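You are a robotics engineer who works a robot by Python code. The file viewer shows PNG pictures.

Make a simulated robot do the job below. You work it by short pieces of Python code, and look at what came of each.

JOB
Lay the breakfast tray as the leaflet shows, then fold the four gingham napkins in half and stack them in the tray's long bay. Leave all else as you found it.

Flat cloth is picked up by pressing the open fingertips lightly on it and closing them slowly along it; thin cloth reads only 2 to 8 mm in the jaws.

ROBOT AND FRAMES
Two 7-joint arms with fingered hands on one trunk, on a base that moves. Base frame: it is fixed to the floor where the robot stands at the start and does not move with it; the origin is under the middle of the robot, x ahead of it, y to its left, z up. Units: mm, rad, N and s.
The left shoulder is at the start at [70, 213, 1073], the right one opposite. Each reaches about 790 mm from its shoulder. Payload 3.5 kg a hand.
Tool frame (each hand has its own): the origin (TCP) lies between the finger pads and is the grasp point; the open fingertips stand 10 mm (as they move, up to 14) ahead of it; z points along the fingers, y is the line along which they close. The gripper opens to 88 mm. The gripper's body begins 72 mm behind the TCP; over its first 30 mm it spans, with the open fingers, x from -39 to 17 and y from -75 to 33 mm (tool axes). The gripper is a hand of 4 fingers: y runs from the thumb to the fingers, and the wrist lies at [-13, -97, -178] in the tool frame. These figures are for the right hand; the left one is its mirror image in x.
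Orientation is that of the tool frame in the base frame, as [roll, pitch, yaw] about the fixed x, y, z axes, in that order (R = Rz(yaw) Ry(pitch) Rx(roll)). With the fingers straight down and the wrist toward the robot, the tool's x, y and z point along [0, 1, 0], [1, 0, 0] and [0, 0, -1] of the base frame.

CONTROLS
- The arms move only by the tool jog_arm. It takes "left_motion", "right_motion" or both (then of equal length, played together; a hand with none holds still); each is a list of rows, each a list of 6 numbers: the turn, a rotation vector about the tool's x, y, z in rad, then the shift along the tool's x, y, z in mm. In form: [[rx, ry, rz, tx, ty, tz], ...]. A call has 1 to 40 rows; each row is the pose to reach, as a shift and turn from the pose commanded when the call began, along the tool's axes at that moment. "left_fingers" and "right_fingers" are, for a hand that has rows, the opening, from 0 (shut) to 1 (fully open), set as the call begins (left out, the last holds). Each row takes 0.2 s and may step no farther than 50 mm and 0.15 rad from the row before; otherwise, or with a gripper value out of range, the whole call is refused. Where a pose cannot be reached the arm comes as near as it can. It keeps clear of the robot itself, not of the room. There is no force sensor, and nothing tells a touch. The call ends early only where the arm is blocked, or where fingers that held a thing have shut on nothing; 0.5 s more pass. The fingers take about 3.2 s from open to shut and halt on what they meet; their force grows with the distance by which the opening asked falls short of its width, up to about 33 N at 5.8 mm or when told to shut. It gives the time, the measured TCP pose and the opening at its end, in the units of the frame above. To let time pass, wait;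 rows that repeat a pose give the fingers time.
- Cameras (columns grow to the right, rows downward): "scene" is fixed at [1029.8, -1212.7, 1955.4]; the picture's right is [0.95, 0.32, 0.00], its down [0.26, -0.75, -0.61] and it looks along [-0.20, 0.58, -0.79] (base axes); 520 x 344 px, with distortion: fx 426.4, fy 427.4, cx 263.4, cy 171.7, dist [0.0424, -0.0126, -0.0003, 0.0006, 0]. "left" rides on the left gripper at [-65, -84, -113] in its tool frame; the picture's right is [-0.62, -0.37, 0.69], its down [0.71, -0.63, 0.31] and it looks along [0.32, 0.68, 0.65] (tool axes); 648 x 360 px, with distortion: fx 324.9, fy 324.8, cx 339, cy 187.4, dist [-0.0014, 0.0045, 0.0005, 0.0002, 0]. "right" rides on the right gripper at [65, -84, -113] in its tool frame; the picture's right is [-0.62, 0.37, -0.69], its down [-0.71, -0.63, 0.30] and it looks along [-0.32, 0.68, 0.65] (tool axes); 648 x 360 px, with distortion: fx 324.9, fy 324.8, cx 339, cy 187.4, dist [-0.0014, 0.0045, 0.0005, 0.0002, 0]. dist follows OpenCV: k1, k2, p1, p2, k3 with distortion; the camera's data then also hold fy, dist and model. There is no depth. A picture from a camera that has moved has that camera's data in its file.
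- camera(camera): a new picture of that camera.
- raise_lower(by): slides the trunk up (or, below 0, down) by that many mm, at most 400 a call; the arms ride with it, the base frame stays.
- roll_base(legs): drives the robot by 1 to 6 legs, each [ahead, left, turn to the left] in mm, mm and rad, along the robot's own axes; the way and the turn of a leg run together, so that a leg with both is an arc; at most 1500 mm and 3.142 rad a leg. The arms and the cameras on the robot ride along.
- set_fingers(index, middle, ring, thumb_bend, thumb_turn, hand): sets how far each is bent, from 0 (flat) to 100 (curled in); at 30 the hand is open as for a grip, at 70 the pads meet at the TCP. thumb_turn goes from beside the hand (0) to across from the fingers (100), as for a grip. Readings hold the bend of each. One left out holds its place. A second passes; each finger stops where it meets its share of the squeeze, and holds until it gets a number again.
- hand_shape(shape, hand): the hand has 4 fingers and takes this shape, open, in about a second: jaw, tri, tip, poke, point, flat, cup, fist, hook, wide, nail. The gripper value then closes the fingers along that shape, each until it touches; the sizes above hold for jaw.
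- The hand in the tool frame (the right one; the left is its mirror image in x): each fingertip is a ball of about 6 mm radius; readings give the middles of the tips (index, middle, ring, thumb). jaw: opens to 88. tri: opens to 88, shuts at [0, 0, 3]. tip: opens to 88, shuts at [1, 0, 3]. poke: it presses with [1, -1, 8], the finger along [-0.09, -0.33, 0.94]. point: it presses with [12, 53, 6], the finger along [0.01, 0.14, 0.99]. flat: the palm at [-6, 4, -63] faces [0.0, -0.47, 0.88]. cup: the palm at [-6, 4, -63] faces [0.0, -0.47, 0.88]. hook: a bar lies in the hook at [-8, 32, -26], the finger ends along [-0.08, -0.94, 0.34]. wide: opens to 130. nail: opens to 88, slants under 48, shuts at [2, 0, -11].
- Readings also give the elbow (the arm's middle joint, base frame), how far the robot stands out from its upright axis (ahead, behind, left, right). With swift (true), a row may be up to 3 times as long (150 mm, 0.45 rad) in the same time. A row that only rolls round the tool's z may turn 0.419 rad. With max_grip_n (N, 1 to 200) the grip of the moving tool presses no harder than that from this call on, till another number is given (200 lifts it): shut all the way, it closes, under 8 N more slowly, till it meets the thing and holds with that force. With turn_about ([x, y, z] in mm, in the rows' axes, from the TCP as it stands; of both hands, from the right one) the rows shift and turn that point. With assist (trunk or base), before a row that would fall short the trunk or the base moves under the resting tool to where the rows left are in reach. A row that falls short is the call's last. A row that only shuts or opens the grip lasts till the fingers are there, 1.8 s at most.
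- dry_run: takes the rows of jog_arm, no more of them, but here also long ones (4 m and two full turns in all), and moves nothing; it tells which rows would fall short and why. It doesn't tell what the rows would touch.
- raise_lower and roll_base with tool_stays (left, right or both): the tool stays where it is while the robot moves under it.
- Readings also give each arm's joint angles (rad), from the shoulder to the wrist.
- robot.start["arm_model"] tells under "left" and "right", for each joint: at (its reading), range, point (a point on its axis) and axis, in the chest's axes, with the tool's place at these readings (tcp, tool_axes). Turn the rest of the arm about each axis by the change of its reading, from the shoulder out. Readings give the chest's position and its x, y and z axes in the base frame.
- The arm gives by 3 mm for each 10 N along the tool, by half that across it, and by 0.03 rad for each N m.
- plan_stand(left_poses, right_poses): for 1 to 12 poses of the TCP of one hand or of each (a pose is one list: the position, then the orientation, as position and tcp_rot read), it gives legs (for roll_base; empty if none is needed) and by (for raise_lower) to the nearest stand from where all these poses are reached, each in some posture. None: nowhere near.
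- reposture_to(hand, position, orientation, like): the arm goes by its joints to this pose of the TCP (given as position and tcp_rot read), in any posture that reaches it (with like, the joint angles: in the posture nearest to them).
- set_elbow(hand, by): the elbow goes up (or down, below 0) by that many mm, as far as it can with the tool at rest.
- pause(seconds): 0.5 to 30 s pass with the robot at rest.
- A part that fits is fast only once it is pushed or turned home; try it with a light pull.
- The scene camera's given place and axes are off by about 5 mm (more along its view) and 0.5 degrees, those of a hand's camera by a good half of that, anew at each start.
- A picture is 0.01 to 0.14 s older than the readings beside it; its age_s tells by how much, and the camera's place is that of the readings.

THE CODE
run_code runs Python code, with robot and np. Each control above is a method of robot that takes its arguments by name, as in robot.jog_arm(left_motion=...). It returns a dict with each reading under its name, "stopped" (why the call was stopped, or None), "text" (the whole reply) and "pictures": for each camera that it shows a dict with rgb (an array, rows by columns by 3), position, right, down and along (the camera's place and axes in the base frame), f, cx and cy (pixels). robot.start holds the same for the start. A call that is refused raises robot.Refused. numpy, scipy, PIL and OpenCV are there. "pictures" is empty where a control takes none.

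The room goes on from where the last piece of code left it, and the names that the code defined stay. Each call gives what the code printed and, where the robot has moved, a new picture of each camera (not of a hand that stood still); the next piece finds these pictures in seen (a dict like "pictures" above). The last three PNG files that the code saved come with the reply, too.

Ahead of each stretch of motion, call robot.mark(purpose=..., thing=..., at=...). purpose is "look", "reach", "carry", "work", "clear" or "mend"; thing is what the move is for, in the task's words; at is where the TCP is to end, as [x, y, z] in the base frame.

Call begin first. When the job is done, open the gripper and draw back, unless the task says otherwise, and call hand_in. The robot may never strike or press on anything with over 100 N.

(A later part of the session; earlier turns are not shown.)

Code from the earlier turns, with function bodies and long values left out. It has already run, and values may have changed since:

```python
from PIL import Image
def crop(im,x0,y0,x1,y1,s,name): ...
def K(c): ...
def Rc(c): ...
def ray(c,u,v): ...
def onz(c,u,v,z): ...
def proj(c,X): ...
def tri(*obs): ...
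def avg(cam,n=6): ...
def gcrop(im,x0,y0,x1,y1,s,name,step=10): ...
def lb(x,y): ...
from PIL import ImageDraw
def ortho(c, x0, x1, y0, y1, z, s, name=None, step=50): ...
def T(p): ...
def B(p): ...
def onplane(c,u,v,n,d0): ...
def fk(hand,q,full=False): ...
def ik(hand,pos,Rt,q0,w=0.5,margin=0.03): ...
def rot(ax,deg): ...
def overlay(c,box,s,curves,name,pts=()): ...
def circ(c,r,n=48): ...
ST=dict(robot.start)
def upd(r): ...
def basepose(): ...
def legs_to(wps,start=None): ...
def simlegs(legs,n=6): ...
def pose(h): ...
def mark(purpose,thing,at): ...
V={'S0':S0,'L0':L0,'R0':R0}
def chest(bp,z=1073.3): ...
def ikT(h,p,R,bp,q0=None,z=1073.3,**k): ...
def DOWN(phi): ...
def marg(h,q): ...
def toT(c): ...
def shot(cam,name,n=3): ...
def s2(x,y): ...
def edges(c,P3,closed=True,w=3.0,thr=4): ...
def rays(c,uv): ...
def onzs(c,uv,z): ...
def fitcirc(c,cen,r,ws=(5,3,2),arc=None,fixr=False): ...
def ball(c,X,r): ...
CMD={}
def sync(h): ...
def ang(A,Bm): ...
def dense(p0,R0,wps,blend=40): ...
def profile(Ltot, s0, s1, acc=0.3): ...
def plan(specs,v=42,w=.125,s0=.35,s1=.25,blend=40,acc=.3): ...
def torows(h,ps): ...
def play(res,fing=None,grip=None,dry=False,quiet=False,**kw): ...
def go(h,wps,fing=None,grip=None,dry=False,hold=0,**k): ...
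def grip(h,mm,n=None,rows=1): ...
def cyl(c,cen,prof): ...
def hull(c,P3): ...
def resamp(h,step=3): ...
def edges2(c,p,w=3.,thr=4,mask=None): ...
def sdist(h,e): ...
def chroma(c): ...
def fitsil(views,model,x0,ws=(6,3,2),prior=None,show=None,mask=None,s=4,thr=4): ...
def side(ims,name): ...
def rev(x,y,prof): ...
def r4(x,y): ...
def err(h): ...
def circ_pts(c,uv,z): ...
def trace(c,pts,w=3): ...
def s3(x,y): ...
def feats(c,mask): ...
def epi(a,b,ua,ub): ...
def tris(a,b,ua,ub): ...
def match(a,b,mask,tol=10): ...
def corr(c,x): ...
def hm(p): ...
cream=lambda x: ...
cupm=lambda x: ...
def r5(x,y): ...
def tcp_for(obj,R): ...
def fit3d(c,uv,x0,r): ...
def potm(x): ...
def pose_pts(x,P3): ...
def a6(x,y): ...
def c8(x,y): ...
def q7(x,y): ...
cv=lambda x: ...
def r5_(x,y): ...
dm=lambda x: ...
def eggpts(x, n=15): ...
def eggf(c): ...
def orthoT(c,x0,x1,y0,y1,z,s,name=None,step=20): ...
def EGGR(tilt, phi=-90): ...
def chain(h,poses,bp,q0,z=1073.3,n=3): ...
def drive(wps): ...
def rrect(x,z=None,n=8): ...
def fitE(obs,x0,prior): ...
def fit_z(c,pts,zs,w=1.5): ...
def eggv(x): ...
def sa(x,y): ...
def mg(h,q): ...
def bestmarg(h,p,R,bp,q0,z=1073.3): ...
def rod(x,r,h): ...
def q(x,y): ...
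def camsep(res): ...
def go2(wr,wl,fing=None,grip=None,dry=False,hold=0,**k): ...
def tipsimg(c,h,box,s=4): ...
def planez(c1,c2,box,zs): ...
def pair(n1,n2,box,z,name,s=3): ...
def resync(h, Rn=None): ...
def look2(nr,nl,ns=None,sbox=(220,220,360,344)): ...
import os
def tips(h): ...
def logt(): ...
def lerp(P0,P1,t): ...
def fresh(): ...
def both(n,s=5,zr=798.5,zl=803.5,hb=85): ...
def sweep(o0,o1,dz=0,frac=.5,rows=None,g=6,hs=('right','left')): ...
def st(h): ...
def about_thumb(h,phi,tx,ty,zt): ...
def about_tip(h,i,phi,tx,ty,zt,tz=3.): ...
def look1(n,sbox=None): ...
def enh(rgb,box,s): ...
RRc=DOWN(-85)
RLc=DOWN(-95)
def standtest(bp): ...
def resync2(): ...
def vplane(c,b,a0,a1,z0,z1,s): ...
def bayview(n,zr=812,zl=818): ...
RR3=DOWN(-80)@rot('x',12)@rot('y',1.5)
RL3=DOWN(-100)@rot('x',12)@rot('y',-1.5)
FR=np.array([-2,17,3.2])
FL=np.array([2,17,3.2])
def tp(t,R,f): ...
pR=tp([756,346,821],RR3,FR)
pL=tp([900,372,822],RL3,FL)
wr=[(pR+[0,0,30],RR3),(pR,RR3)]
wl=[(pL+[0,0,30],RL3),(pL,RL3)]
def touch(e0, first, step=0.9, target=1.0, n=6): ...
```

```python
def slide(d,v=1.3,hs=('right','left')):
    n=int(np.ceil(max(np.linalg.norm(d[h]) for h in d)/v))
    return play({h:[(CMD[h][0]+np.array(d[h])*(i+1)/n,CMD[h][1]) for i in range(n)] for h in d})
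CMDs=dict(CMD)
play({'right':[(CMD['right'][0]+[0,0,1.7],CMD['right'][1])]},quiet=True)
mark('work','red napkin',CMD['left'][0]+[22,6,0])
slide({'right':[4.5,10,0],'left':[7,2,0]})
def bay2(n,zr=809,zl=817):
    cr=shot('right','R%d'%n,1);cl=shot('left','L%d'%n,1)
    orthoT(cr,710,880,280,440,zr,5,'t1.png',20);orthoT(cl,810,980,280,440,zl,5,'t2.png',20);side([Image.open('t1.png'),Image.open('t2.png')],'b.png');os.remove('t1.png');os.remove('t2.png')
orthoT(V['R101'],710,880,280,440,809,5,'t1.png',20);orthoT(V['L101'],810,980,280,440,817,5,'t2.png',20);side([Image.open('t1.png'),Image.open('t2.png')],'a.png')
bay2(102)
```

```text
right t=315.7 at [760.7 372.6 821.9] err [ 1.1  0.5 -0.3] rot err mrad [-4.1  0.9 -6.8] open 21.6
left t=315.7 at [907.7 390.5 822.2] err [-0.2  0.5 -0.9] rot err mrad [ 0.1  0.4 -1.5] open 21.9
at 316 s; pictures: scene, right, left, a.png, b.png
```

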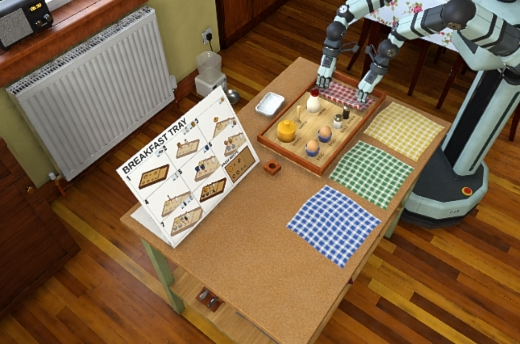

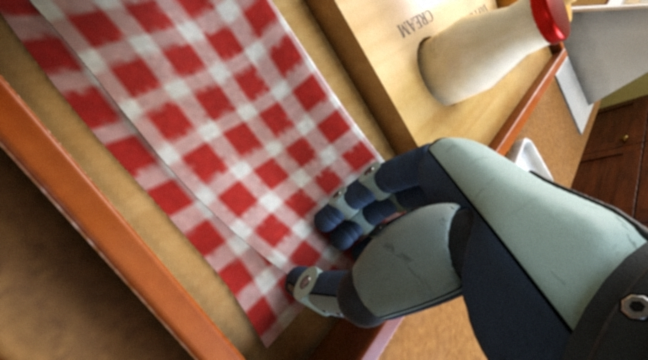

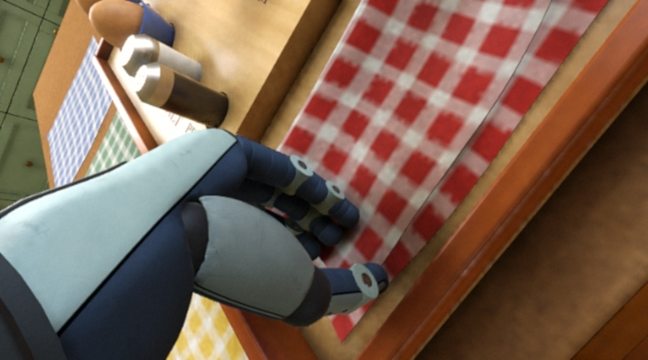

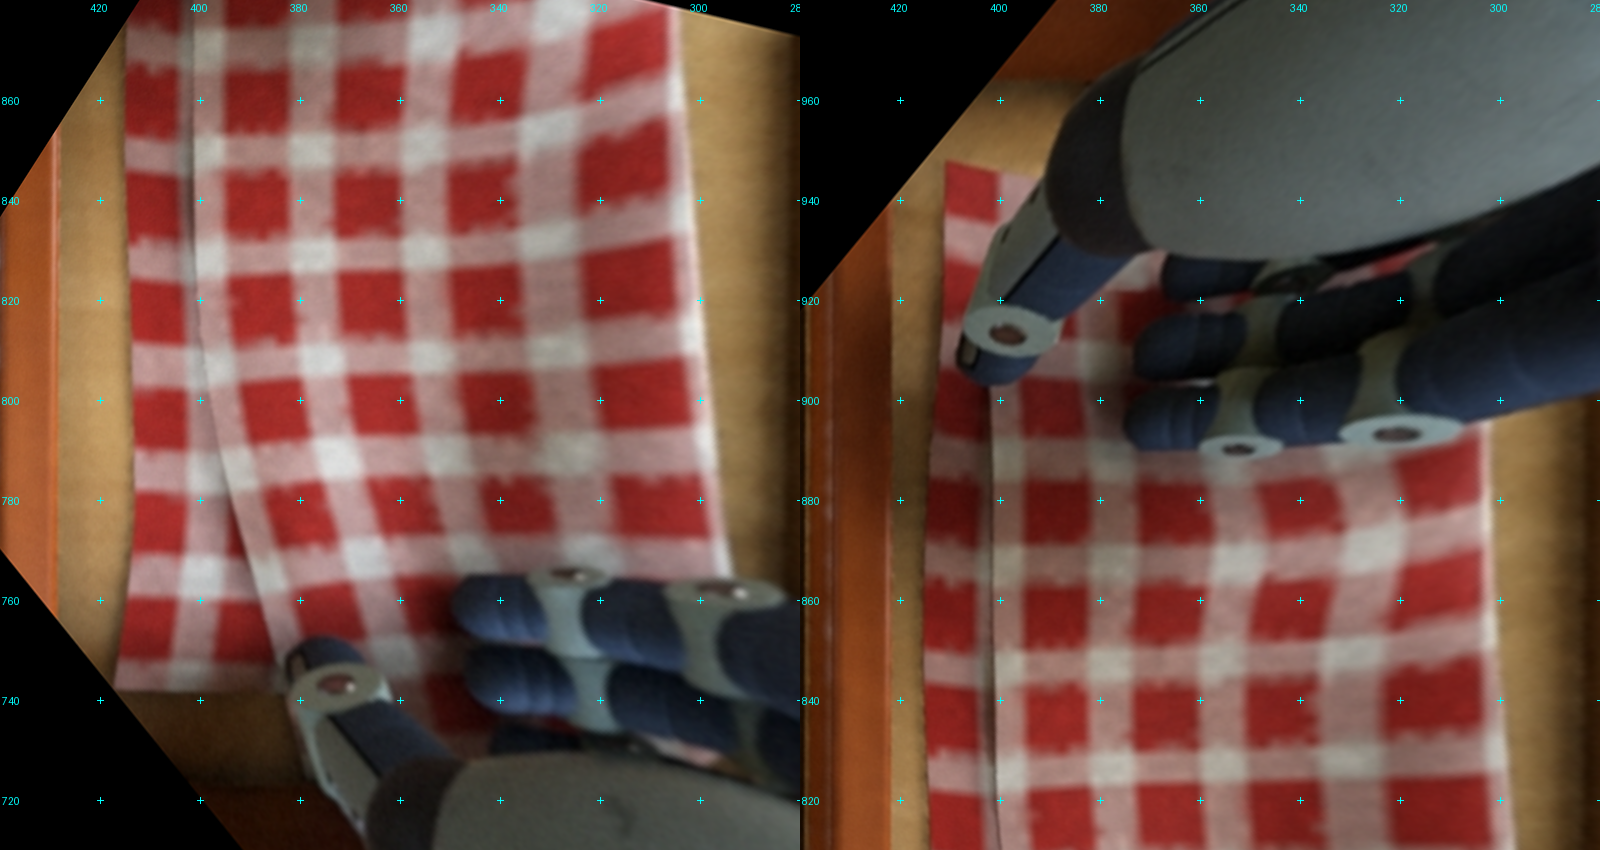

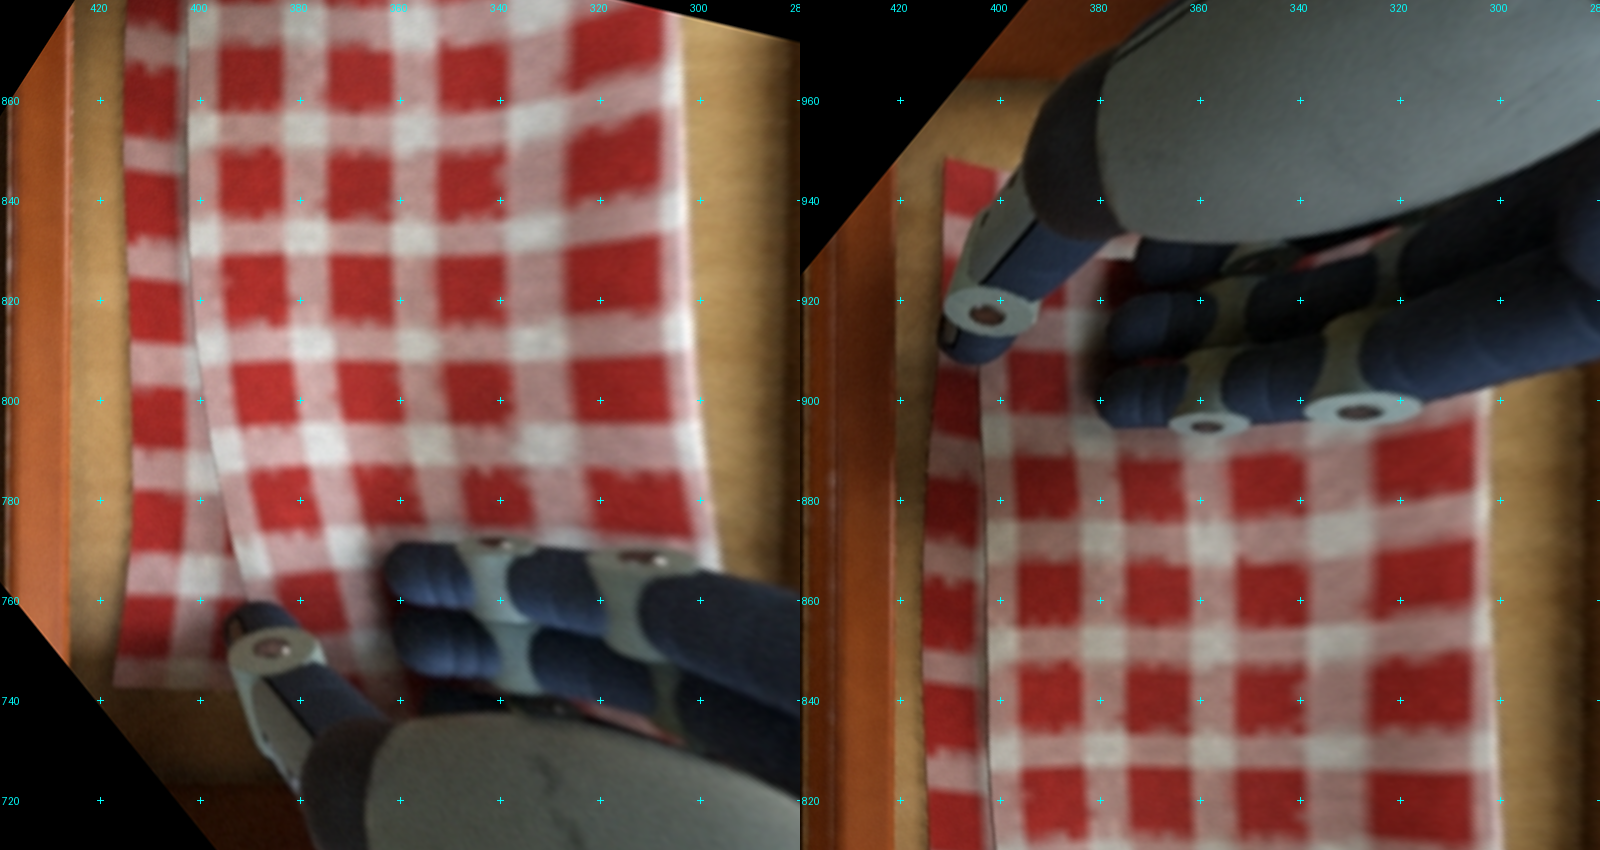

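```python
play({'right':[(CMD['right'][0]-[0,0,1.0],CMD['right'][1])],'left':[(CMD['left'][0]-[0,0,.5],CMD['left'][1])]},quiet=True)
slide({'right':[5,12,0],'left':[10,4,0]},v=1.1);st('right');st('left');bay2(103)
```

```text
right t=319.4 at [765.9 384.  821.1] err [ 1.3 -0.1 -0.1] rot err mrad [-3.8 -1.  -6.8] open 22.2
left t=319.4 at [917.7 394.5 822.2] err [-0.1  0.5 -0.4] rot err mrad [ 0.1  0.4 -1.5] open 22.9
right bend [60.0, 60.0, 60.0, 61.0, 100.0] z 821.1 err [ 1.3 -0.1 -0.1] rot [-3.8 -1.  -6.8] tipsz [815.5 814.  817.  822.6] tips b [369.4 366.9 363.2 401.3]
left bend [60.0, 61.0, 60.0, 60.0, 100.0] z 822.2 err [-0.1  0.5 -0.4] rot [ 0.1  0.4 -1.5] tipsz [816.  816.  818.3 823.2] tips b [379.6 378.9 374.  412.2]
at 320 s; pictures: scene, right, left, b.png
```

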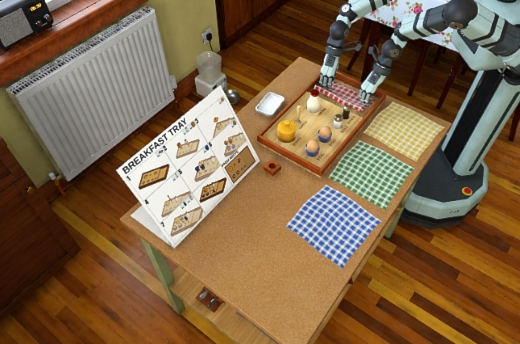

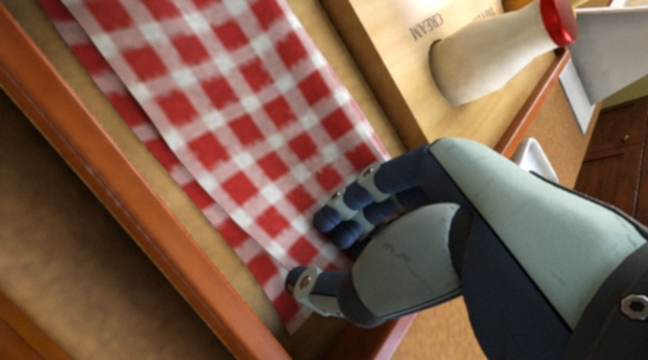

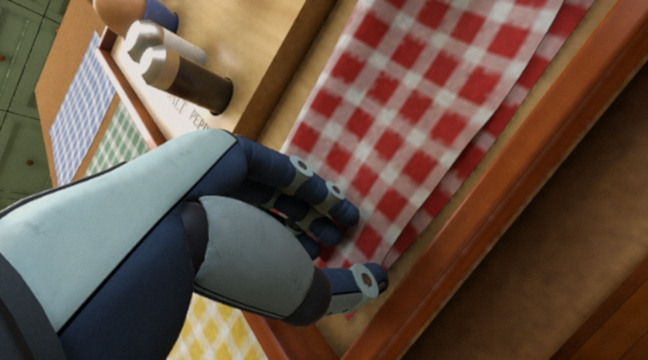

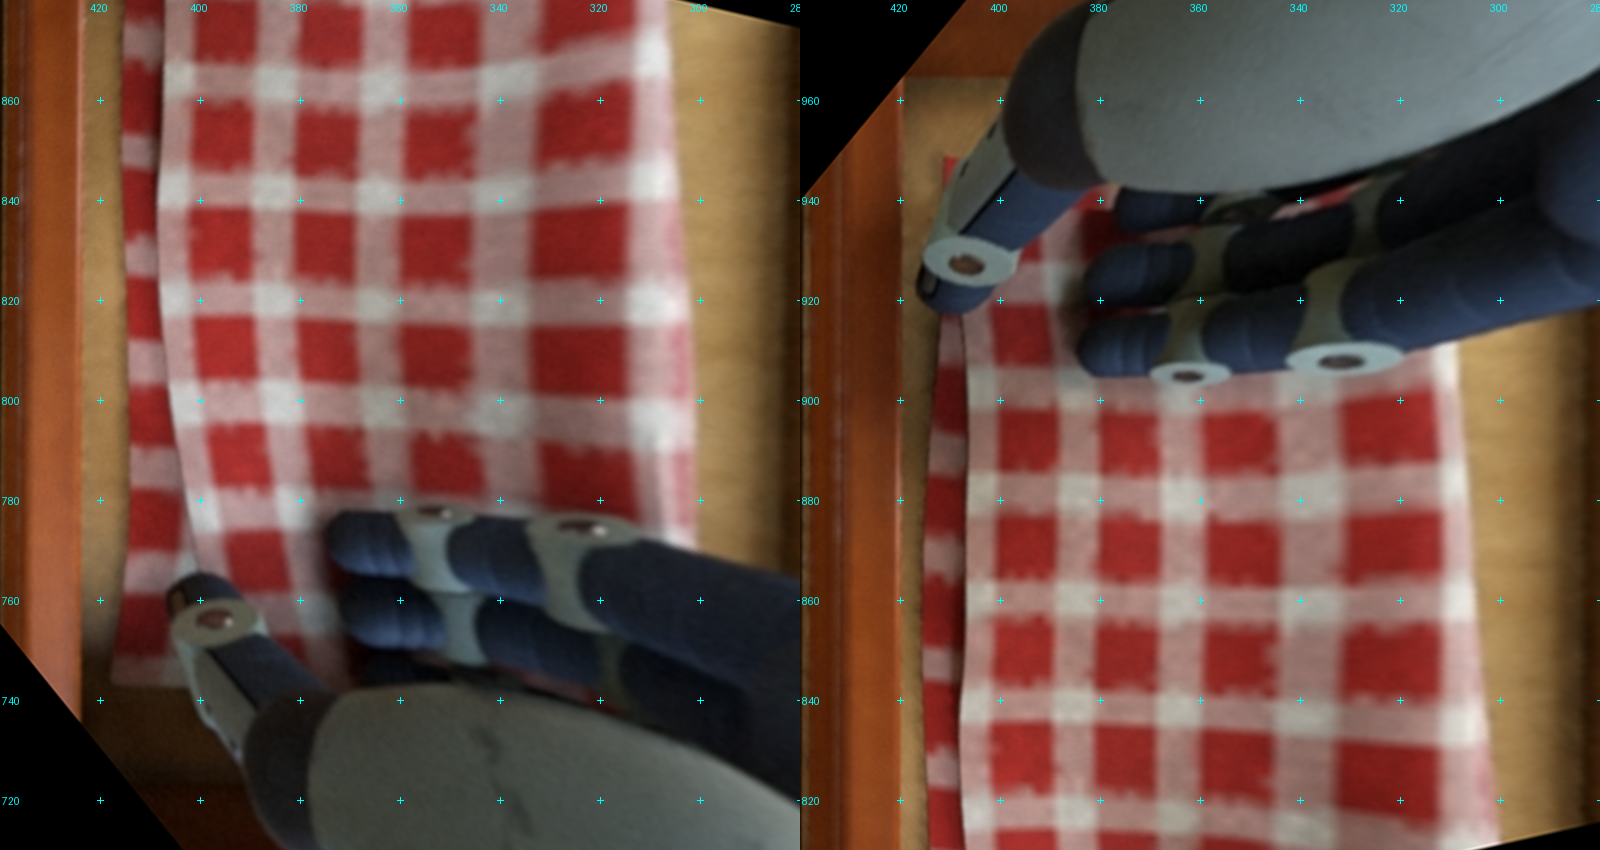

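```python
slide({'right':[5.5,14,0],'left':[8,2.5,0]},v=1.1);st('right');st('left')
mark('clear','red napkin',[935,390,905])
wr=[CMD['right'][0]+[0,-1,30],(np.array([762,388,905.]),RRc)];wl=[CMD['left'][0]+[0,-1,30],(np.array([935,388,905.]),RLc)]
go2(wr,wl,v=24,s0=.3,s1=.3,blend=20)
bayview(104,809,817)
```

```text
right t=323.1 at [771.  398.2 821.5] err [0.8 0.1 0.3] rot err mrad [-4.8 -1.2 -6.8] open 21.6
left t=323.1 at [925.4 397.4 822.3] err [-0.4  0.8 -0.3] rot err mrad [-2.  -0.3 -3.4] open 22.4
right bend [60.0, 60.0, 60.0, 61.0, 100.0] z 821.5 err [0.8 0.1 0.3] rot [-4.8 -1.2 -6.8] tipsz [814.3 814.4 817.4 823. ] tips b [383.  381.1 377.4 415.5]
left bend [60.0, 60.0, 60.0, 60.0, 100.0] z 822.3 err [-0.4  0.8 -0.3] rot [-2.  -0.3 -3.4] tipsz [816.1 815.4 818.5 823.3] tips b [382.1 380.3 376.8 415. ]
right t=324.7 at [763.2 388.7 905.3] err [1.2 0.7 0.3] rot err mrad [ 0.2  2.  -2.8] open 21.1
left t=324.7 at [935.1 388.7 903.5] err [ 0.1  0.7 -1.5] rot err mrad [ 5.2 -4.5 -0.3] open 22.6
at 325 s; pictures: scene, right, left, a.png, d.png, b.png
```

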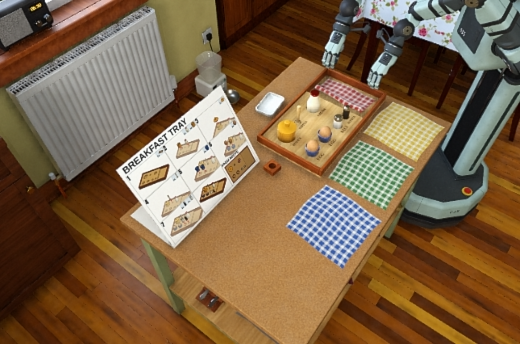

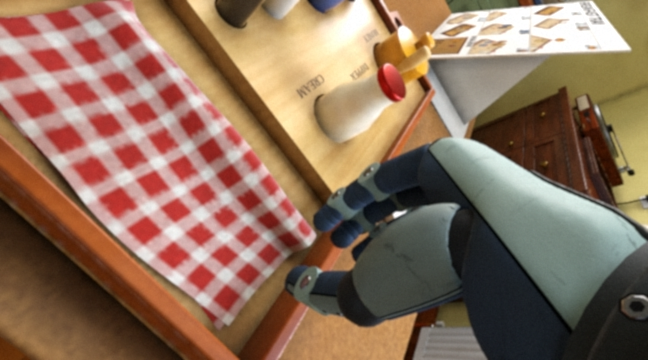

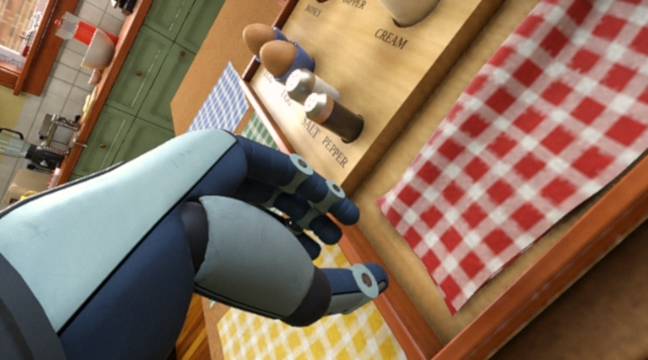

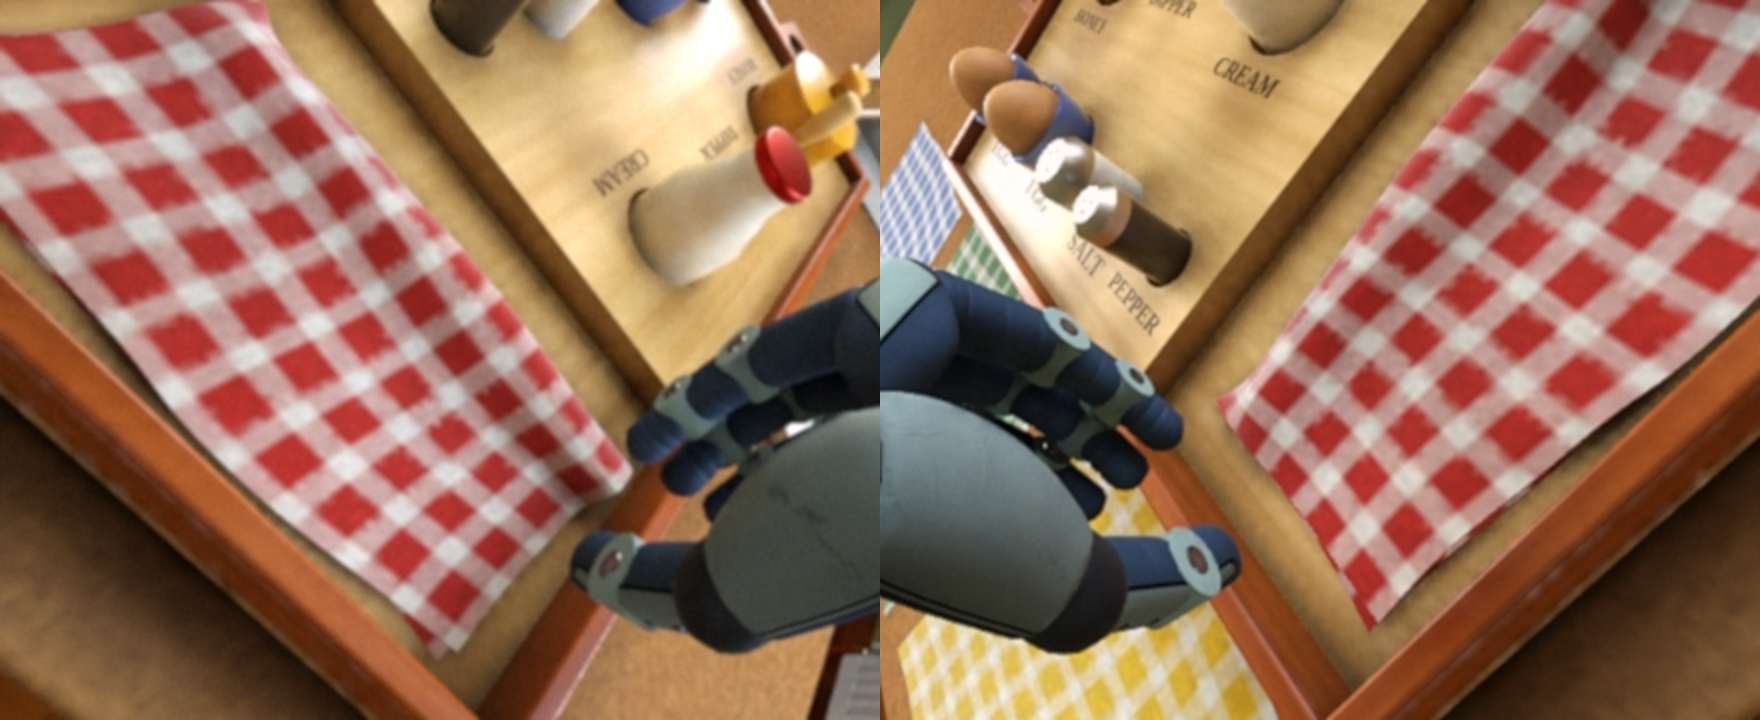

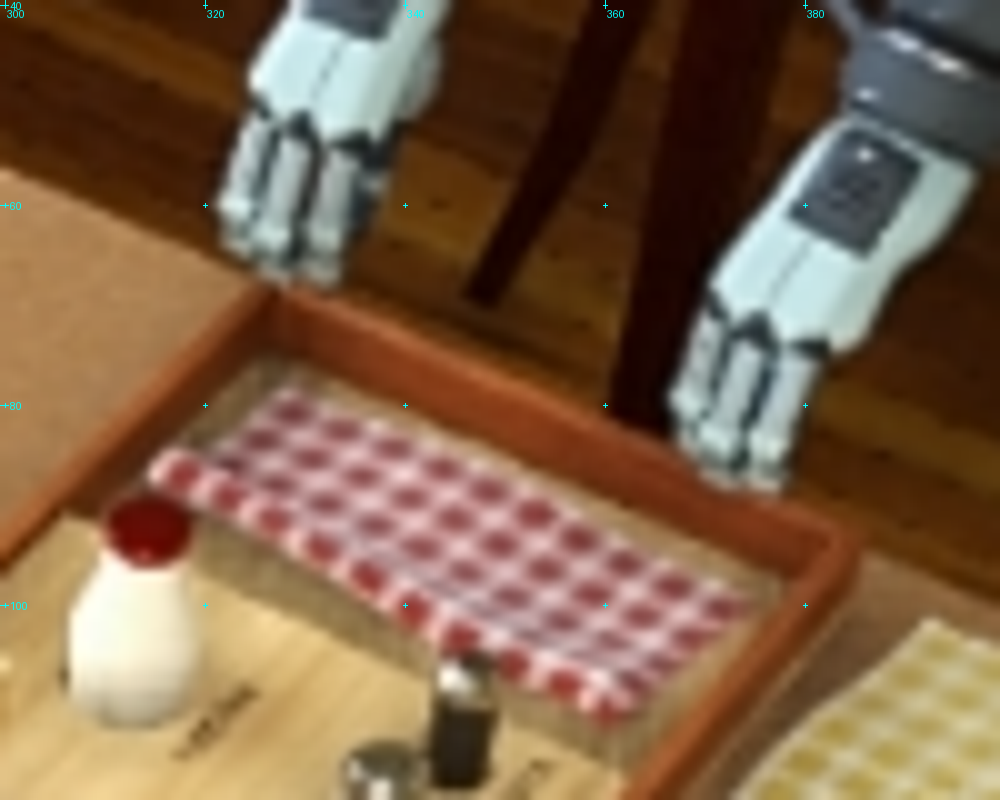

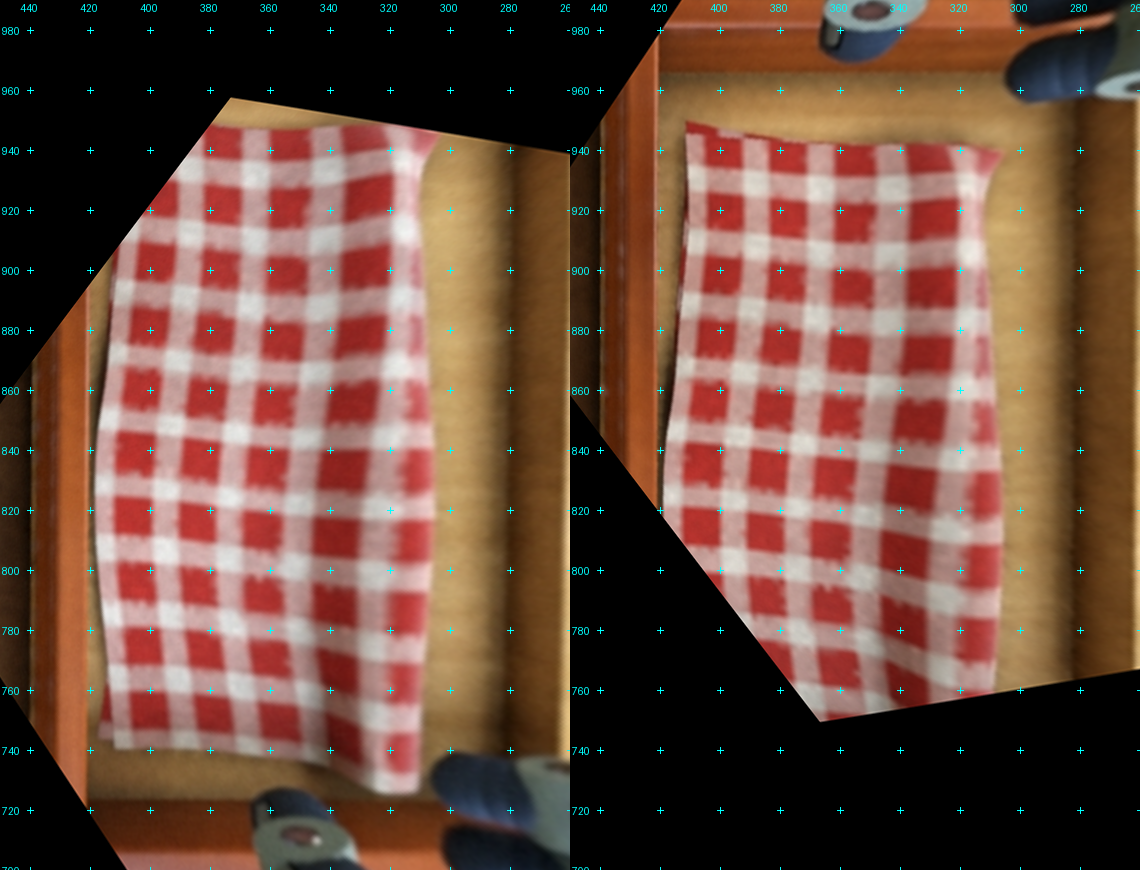

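```python
S=shot('scene','S105',4)
orthoT(S,980,1240,-300,470,803,2,'a.png',20)
bp=basepose();print(bp)
for h,a,R in(('right',1022,RRc),('left',1195,RLc)):
    q=ST[h+'_joint angles']
    for z in(905,810,1000):
        m,q=bestmarg(h,[a,340,z],R,bp,q);print(h,z,m,np.round(q,2))
go2([(np.array([900,385,930.]),RRc),(np.array([1022,340,860.]),RRc),np.array([1022,340,811.])],[(np.array([1073,385,930.]),RLc),(np.array([1195,340,860.]),RLc),np.array([1195,340,811.])],dry=True)
```

```text
[1222.9  784.5 -133.6]
right 905 0.3 [ 2.1 -0.1  1.1  1.6  0.7 -0.  -0.6]
right 810 0.3 [ 1.8 -0.1  1.1  1.5  0.7  0.2 -0.8]
right 1000 0.3 [ 2.2 -0.1  1.4  1.5  0.9 -0.2 -0.7]
left 905 -1 [2.5 0.8 0.8 2.5 1.4 0.  0.6]
left 810 -1 [2.1 0.7 0.8 2.5 1.4 0.5 0.8]
left 1000 -1 [ 2.9  0.8  0.8  2.5  1.4 -0.3  0.5]
11 rows: left hand would fall short: row 6, 7, 8, 9, 10, 11 (row 6: joint 4 at its end (1 is at the shoulder); short by 20.0 mm and 0.0 rad; the last pose is in reach with the trunk moved by 100.0 mm; with assist the robot looks for a place from which the rows are in reach)
left fingertips at the last pose, as now bent (base frame): [[1231.0, -49.0, 806.0], [1244.0, -54.0, 806.0], [1257.0, -60.0, 809.0], [1249.0, -19.0, 807.0]]
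right fingertips at the last pose, as now bent (base frame): [[1079.0, 0.0, 806.0], [1065.0, 2.0, 807.0], [1051.0, 5.0, 810.0], [1081.0, 34.0, 807.0]]
at 325 s; pictures: scene, a.png
```

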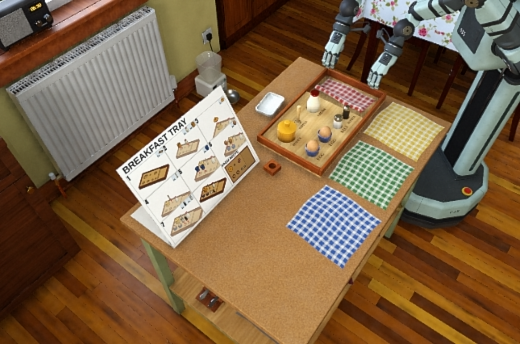

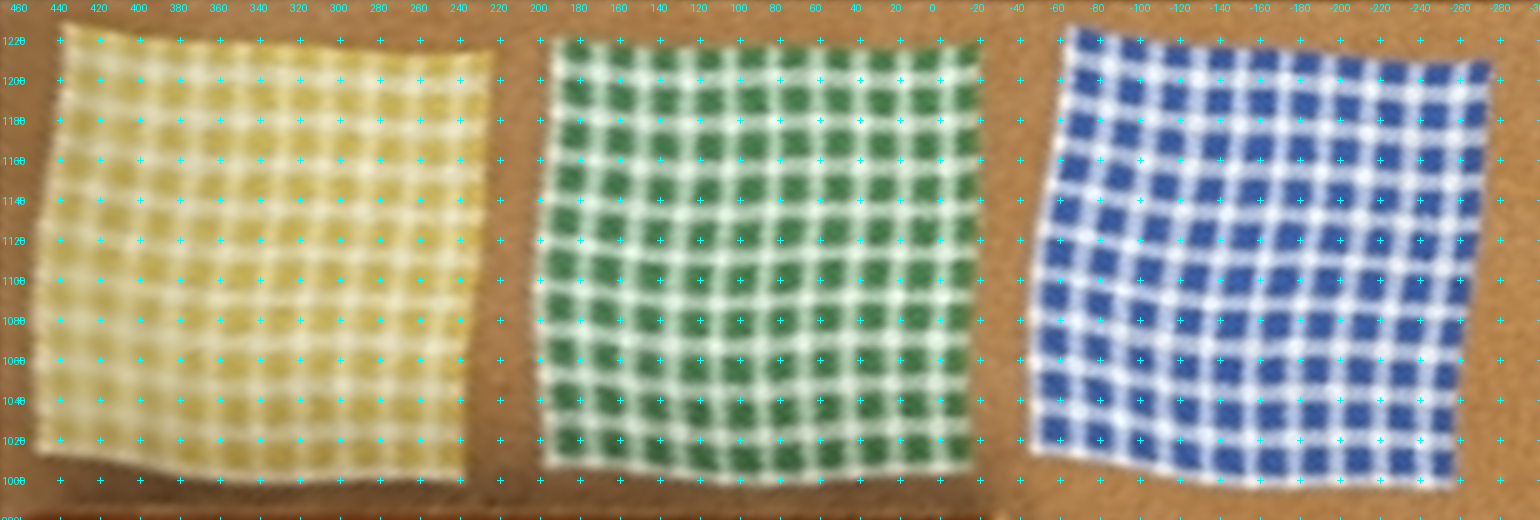

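```python
bp=basepose()
for cand in[(1420,790),(1460,780),(1490,770)]:
    print(cand,[[bestmarg(h,[a,340,z],R,(*cand,bp[2]),ST[h+'_joint angles'])[0] for z in(810,990)] for h,a,R in(('right',1027,RRc),('left',1195,RLc))])
mark('reach','yellow napkin',[1190,333,835])
drive([(1460,780,bp[2])]);resync2()
wr=[(np.array([1029,348,880.]),DOWN(-86)),np.array([1029,345,835.])];wl=[(np.array([1192,338,880.]),DOWN(-100)),np.array([1192,334,835.])]
go2(wr,wl,fing=37,grip=30,v=24,s0=.4,s1=.2,blend=25);st('right');st('left')
both(106,s=5,hb=85)
```

```text
(1420, 790) [[0.5, 0.5], [0.4, 0.3]]
(1460, 780) [[0.5, 0.5], [0.3, 0.3]]
(1490, 770) [[0.5, 0.5], [0.2, 0.3]]
t 326.9 base [1457.7  778.4 -134.2] {'left': (array([ 7.1, -2. , -1. ]), np.float64(0.012)), 'right': (array([ 8.2, -4.3,  0.2]), np.float64(0.008))}
right t=328.8 at [1027.9  345.   833.5] err [-1.1 -0.  -1.5] rot err mrad [-0.4 -0.   5.6] open 35.2
left t=328.8 at [1191.3  334.8  832.8] err [-0.7  0.8 -2.2] rot err mrad [ 5.7 -6.   9. ] open 35.8
right bend [53.0, 53.0, 53.0, 54.0, 100.0] z 833.5 err [-1.1 -0.  -1.5] rot [-0.4 -0.   5.6] tipsz [829.6 830.3 833.6 830.8] tips b [321.5 319.2 318.3 369.2]
left bend [54.0, 53.0, 53.0, 54.0, 100.0] z 832.8 err [-0.7  0.8 -2.2] rot [ 5.7 -6.   9. ] tipsz [828.9 830.2 832.9 829.4] tips b [312.2 308.8 306.9 359.3]
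at 329 s; pictures: scene, right, left, a.png
```

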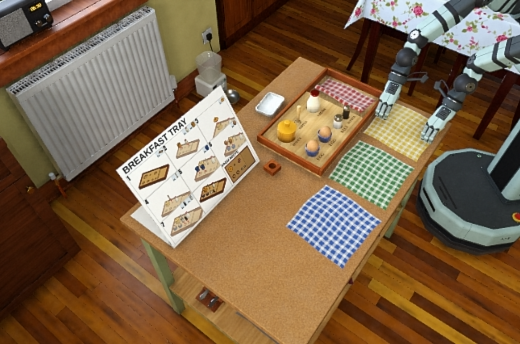

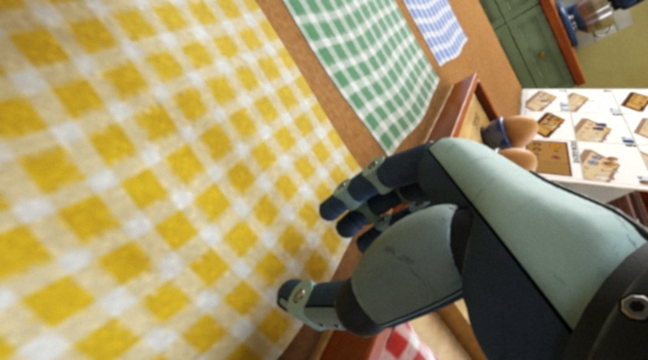

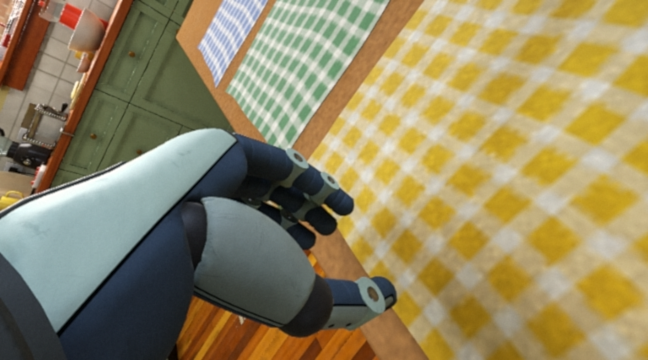

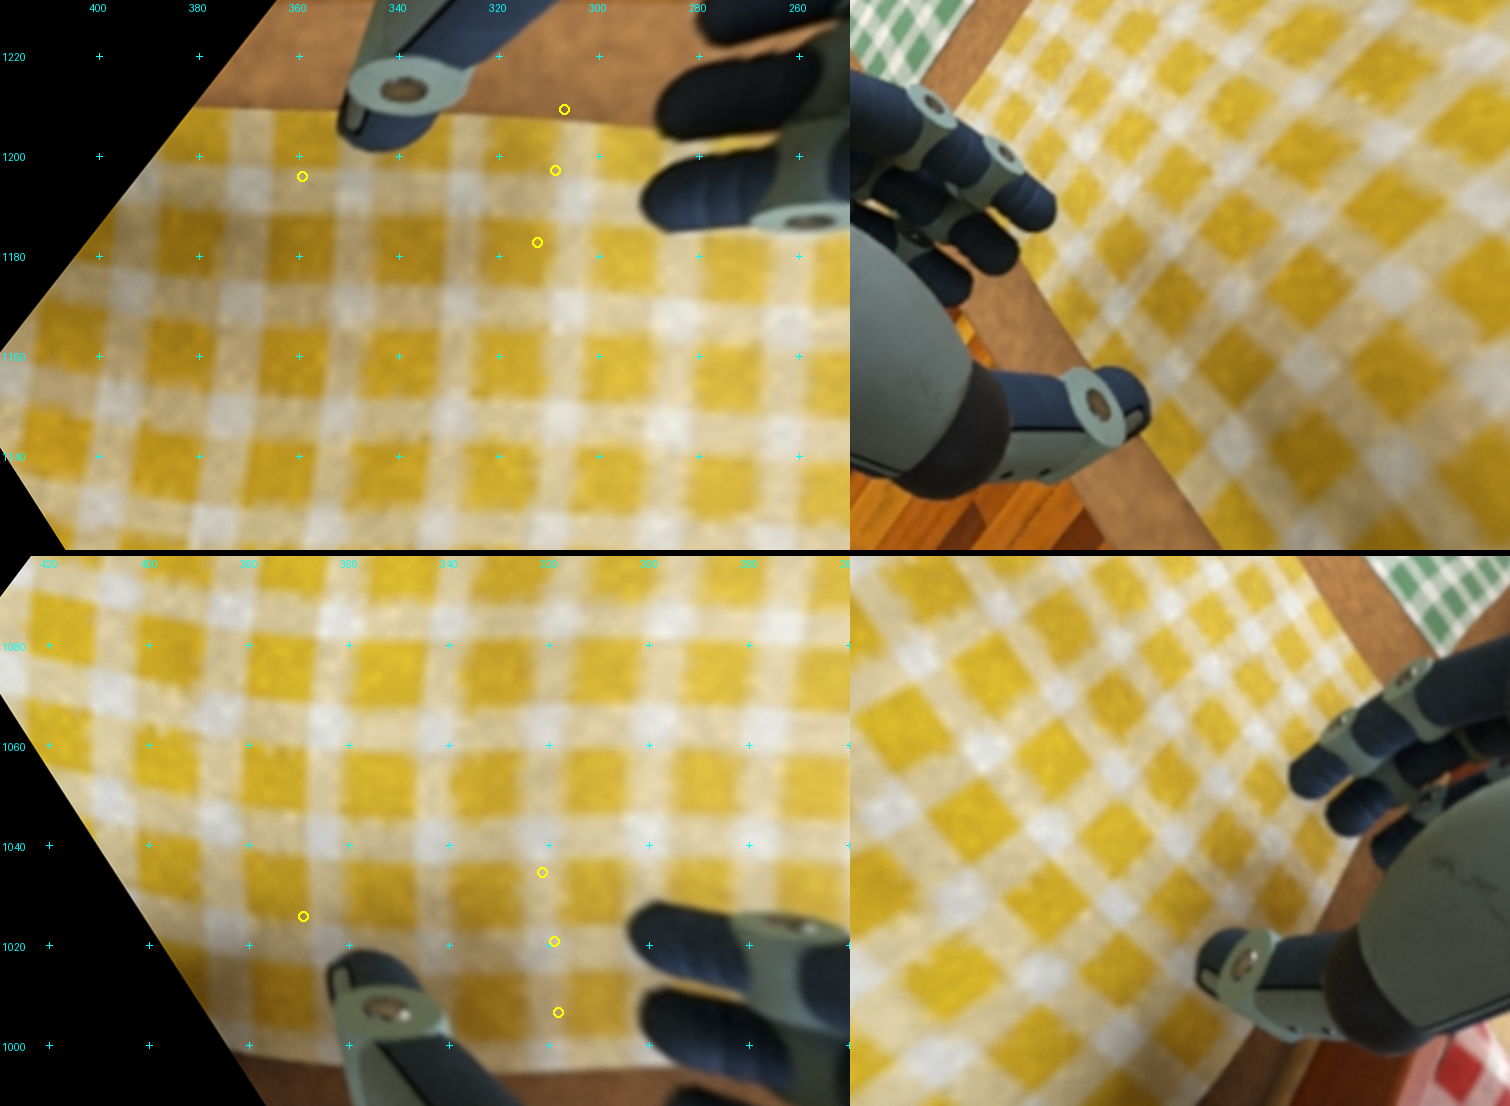

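```python
def wide(n,b0,zr=798.5,zl=803.5):
    orthoT(V['L%d'%n],1100,1235,b0-130,b0+100,zl,4,'t1.png',20);orthoT(V['R%d'%n],975,1130,b0-130,b0+100,zr,4,'t2.png',20)
    I1=Image.open('t1.png');I2=Image.open('t2.png');Wd=Image.new('RGB',(I1.width,I1.height+I2.height+6));Wd.paste(I1,(0,0));Wd.paste(I2,(0,I1.height+6));Wd.save('b.png');os.remove('t1.png');os.remove('t2.png')
wide(106,340)
def stripes(c,a,b0,b1,z,da=4):
    im=ortho(c,a-da,a+da,b0,b1,z,4).astype(float);w=im.min(2).mean(0)/im.max(2).mean(0)
    from scipy.signal import find_peaks
    from scipy.ndimage import gaussian_filter1d
    w=gaussian_filter1d(w,7);pk,_=find_peaks(w,prominence=.06);return (b1-(pk+.5)/4)[::-1]
print('L',stripes(V['L106'],1180,215,400,803.5),stripes(V['L106'],1158,215,400,803.5))
print('R',stripes(V['R106'],1032,225,410,798.5),stripes(V['R106'],1053,225,410,798.5))
ims=[]
for h,n in(('right','R106'),('left','L106')):
    I=Image.fromarray(V[n]['rgb']).resize((648*4,360*4),Image.BICUBIC);d=ImageDraw.Draw(I)
    for t in tips(h):
        u,v=proj(V[n],B(t) if False else t)[0];r=6*325/np.dot(t-V[n]['position'],V[n]['along'])
        d.ellipse([(u+.5-r)*4,(v+.5-r)*4,(u+.5+r)*4,(v+.5+r)*4],outline=(255,0,0))
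    ims.append(I.crop((260*4,170*4,420*4,330*4)))
side(ims,'c.png')
```

```text
L [238.1 260.9 283.6 305.1 327.1 349.1 370.6 393.6] [239.4 262.4 284.6 306.6 328.6 350.9 372.4 395.6]
code161:6: RuntimeWarning: invalid value encountered in divide
  im=ortho(c,a-da,a+da,b0,b1,z,4).astype(float);w=im.min(2).mean(0)/im.max(2).mean(0)
R [256.6 278.9 300.1 321.6 343.4 364.6 385.6] [255.1 277.6 299.6 321.6 343.4 365.1 386.4]
at 329 s; pictures: b.png, c.png
```

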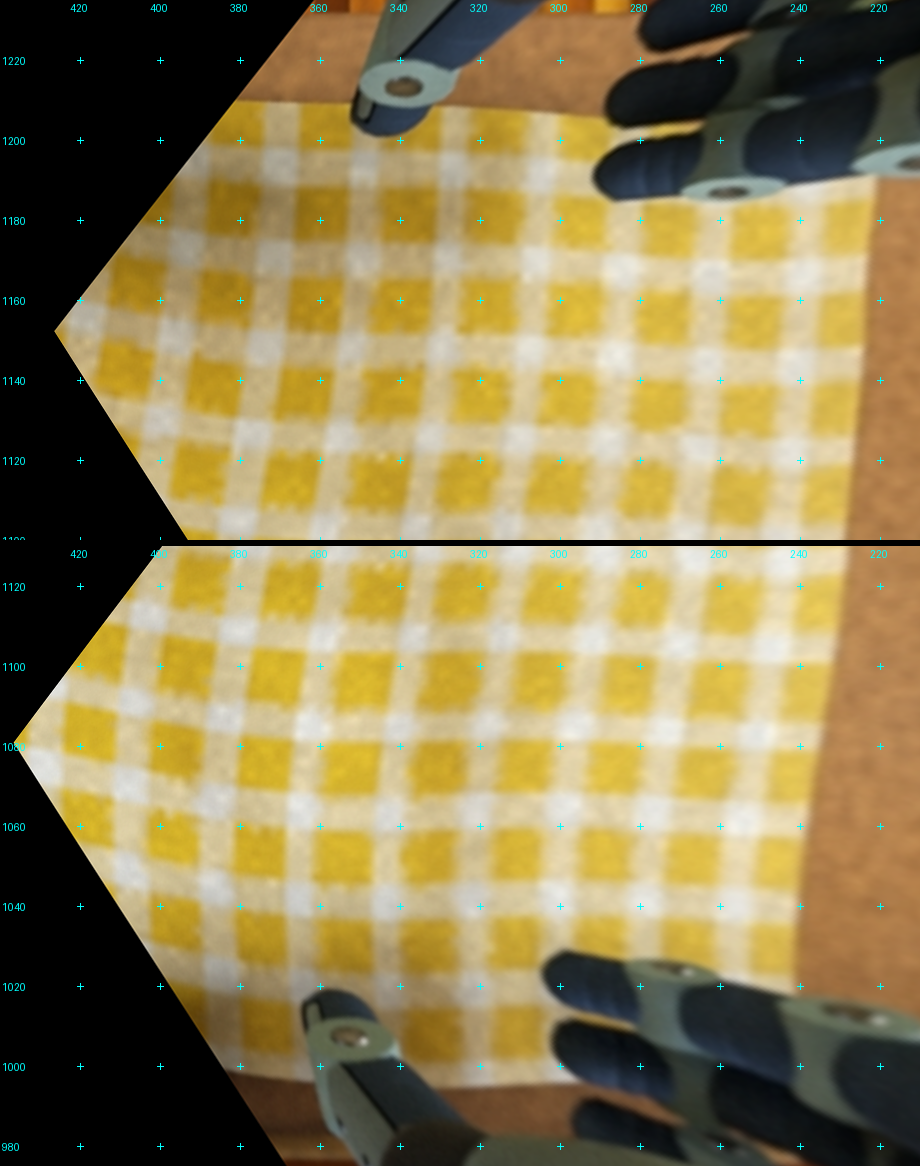

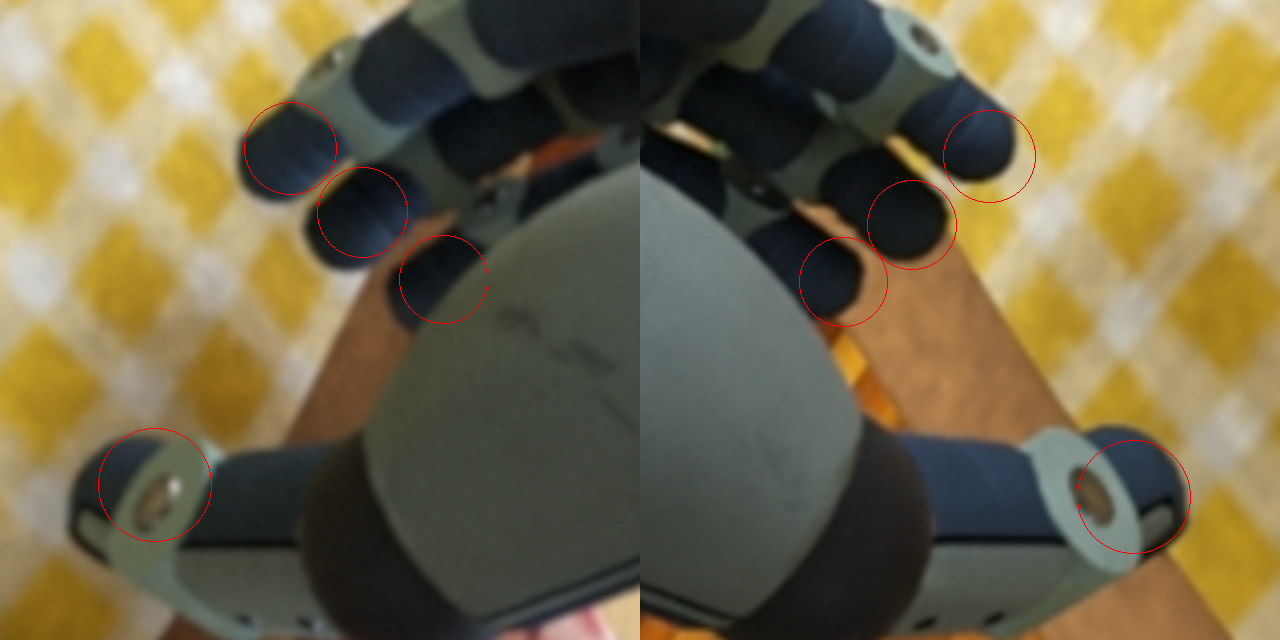

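```python
def RP_(phi,tx,ty): return DOWN(phi)@rot('x',tx)@rot('y',ty)
mark('reach','yellow napkin',[1184.5,329,811])
wr=[(np.array([1023,345.6,820.]),RP_(-87,-.3,2)),np.array([1023,345.6,812.])];wl=[(np.array([1185.2,328,821.]),RP_(-96,-.6,-2)),np.array([1185.2,328,813.5])]
go2(wr,wl,v=7,s0=.6,s1=.25,blend=5)
e0={'right':err('right')[2],'left':err('left')[2]};print(e0)
def touch(e0,first,step=1.0,target=1.2,n=6):
    dz=dict(first)
    for i in range(n):
        play({h:[(CMD[h][0]-[0,0,dz[h]],CMD[h][1])] for h in dz},quiet=True)
        load={h:err(h)[2]-e0[h] for h in dz};print({h:(round(float(pose(h)[0][2]),1),round(float(load[h]),1)) for h in dz})
        dz={h:(step if load[h]<.5 else max(target-load[h],0)) for h in dz}
        if all(d<.35 for d in dz.values()):break
touch({'right':-1.4,'left':-1.9},{'right':1.4,'left':1.6});st('right');st('left');both(107,s=6,hb=70)
```

```text
right t=330.4 at [1022.2  345.3  810.3] err [-0.8 -0.3 -1.7] rot err mrad [ 1.4  5.  11.9] open 35.2
left t=330.4 at [1184.   328.3  811.6] err [-1.2  0.3 -1.9] rot err mrad [ 8.8 -0.8 12.2] open 35.8
{'right': np.float64(-1.7000000000000455), 'left': np.float64(-1.8999999999999773)}
{'right': (809.9, 0.7), 'left': (810.9, 0.9)}
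{'right': (809.9, 1.2), 'left': (810.8, 1.1)}
right bend [53.0, 54.0, 53.0, 54.0, 100.0] z 809.9 err [-0.5 -0.7 -0.2] rot [-0.8  6.9 11.9] tipsz [806.3 806.4 809.5 807.1] tips b [321.4 320.4 318.5 369.2]
left bend [54.0, 54.0, 53.0, 54.0, 100.0] z 810.8 err [-0.7  0.5 -0.8] rot [ 6.7 -2.6 12.3] tipsz [807.3 807.3 810.3 807.1] tips b [305.3 303.4 301.9 353.2]
at 332 s; pictures: scene, right, left, a.png
```

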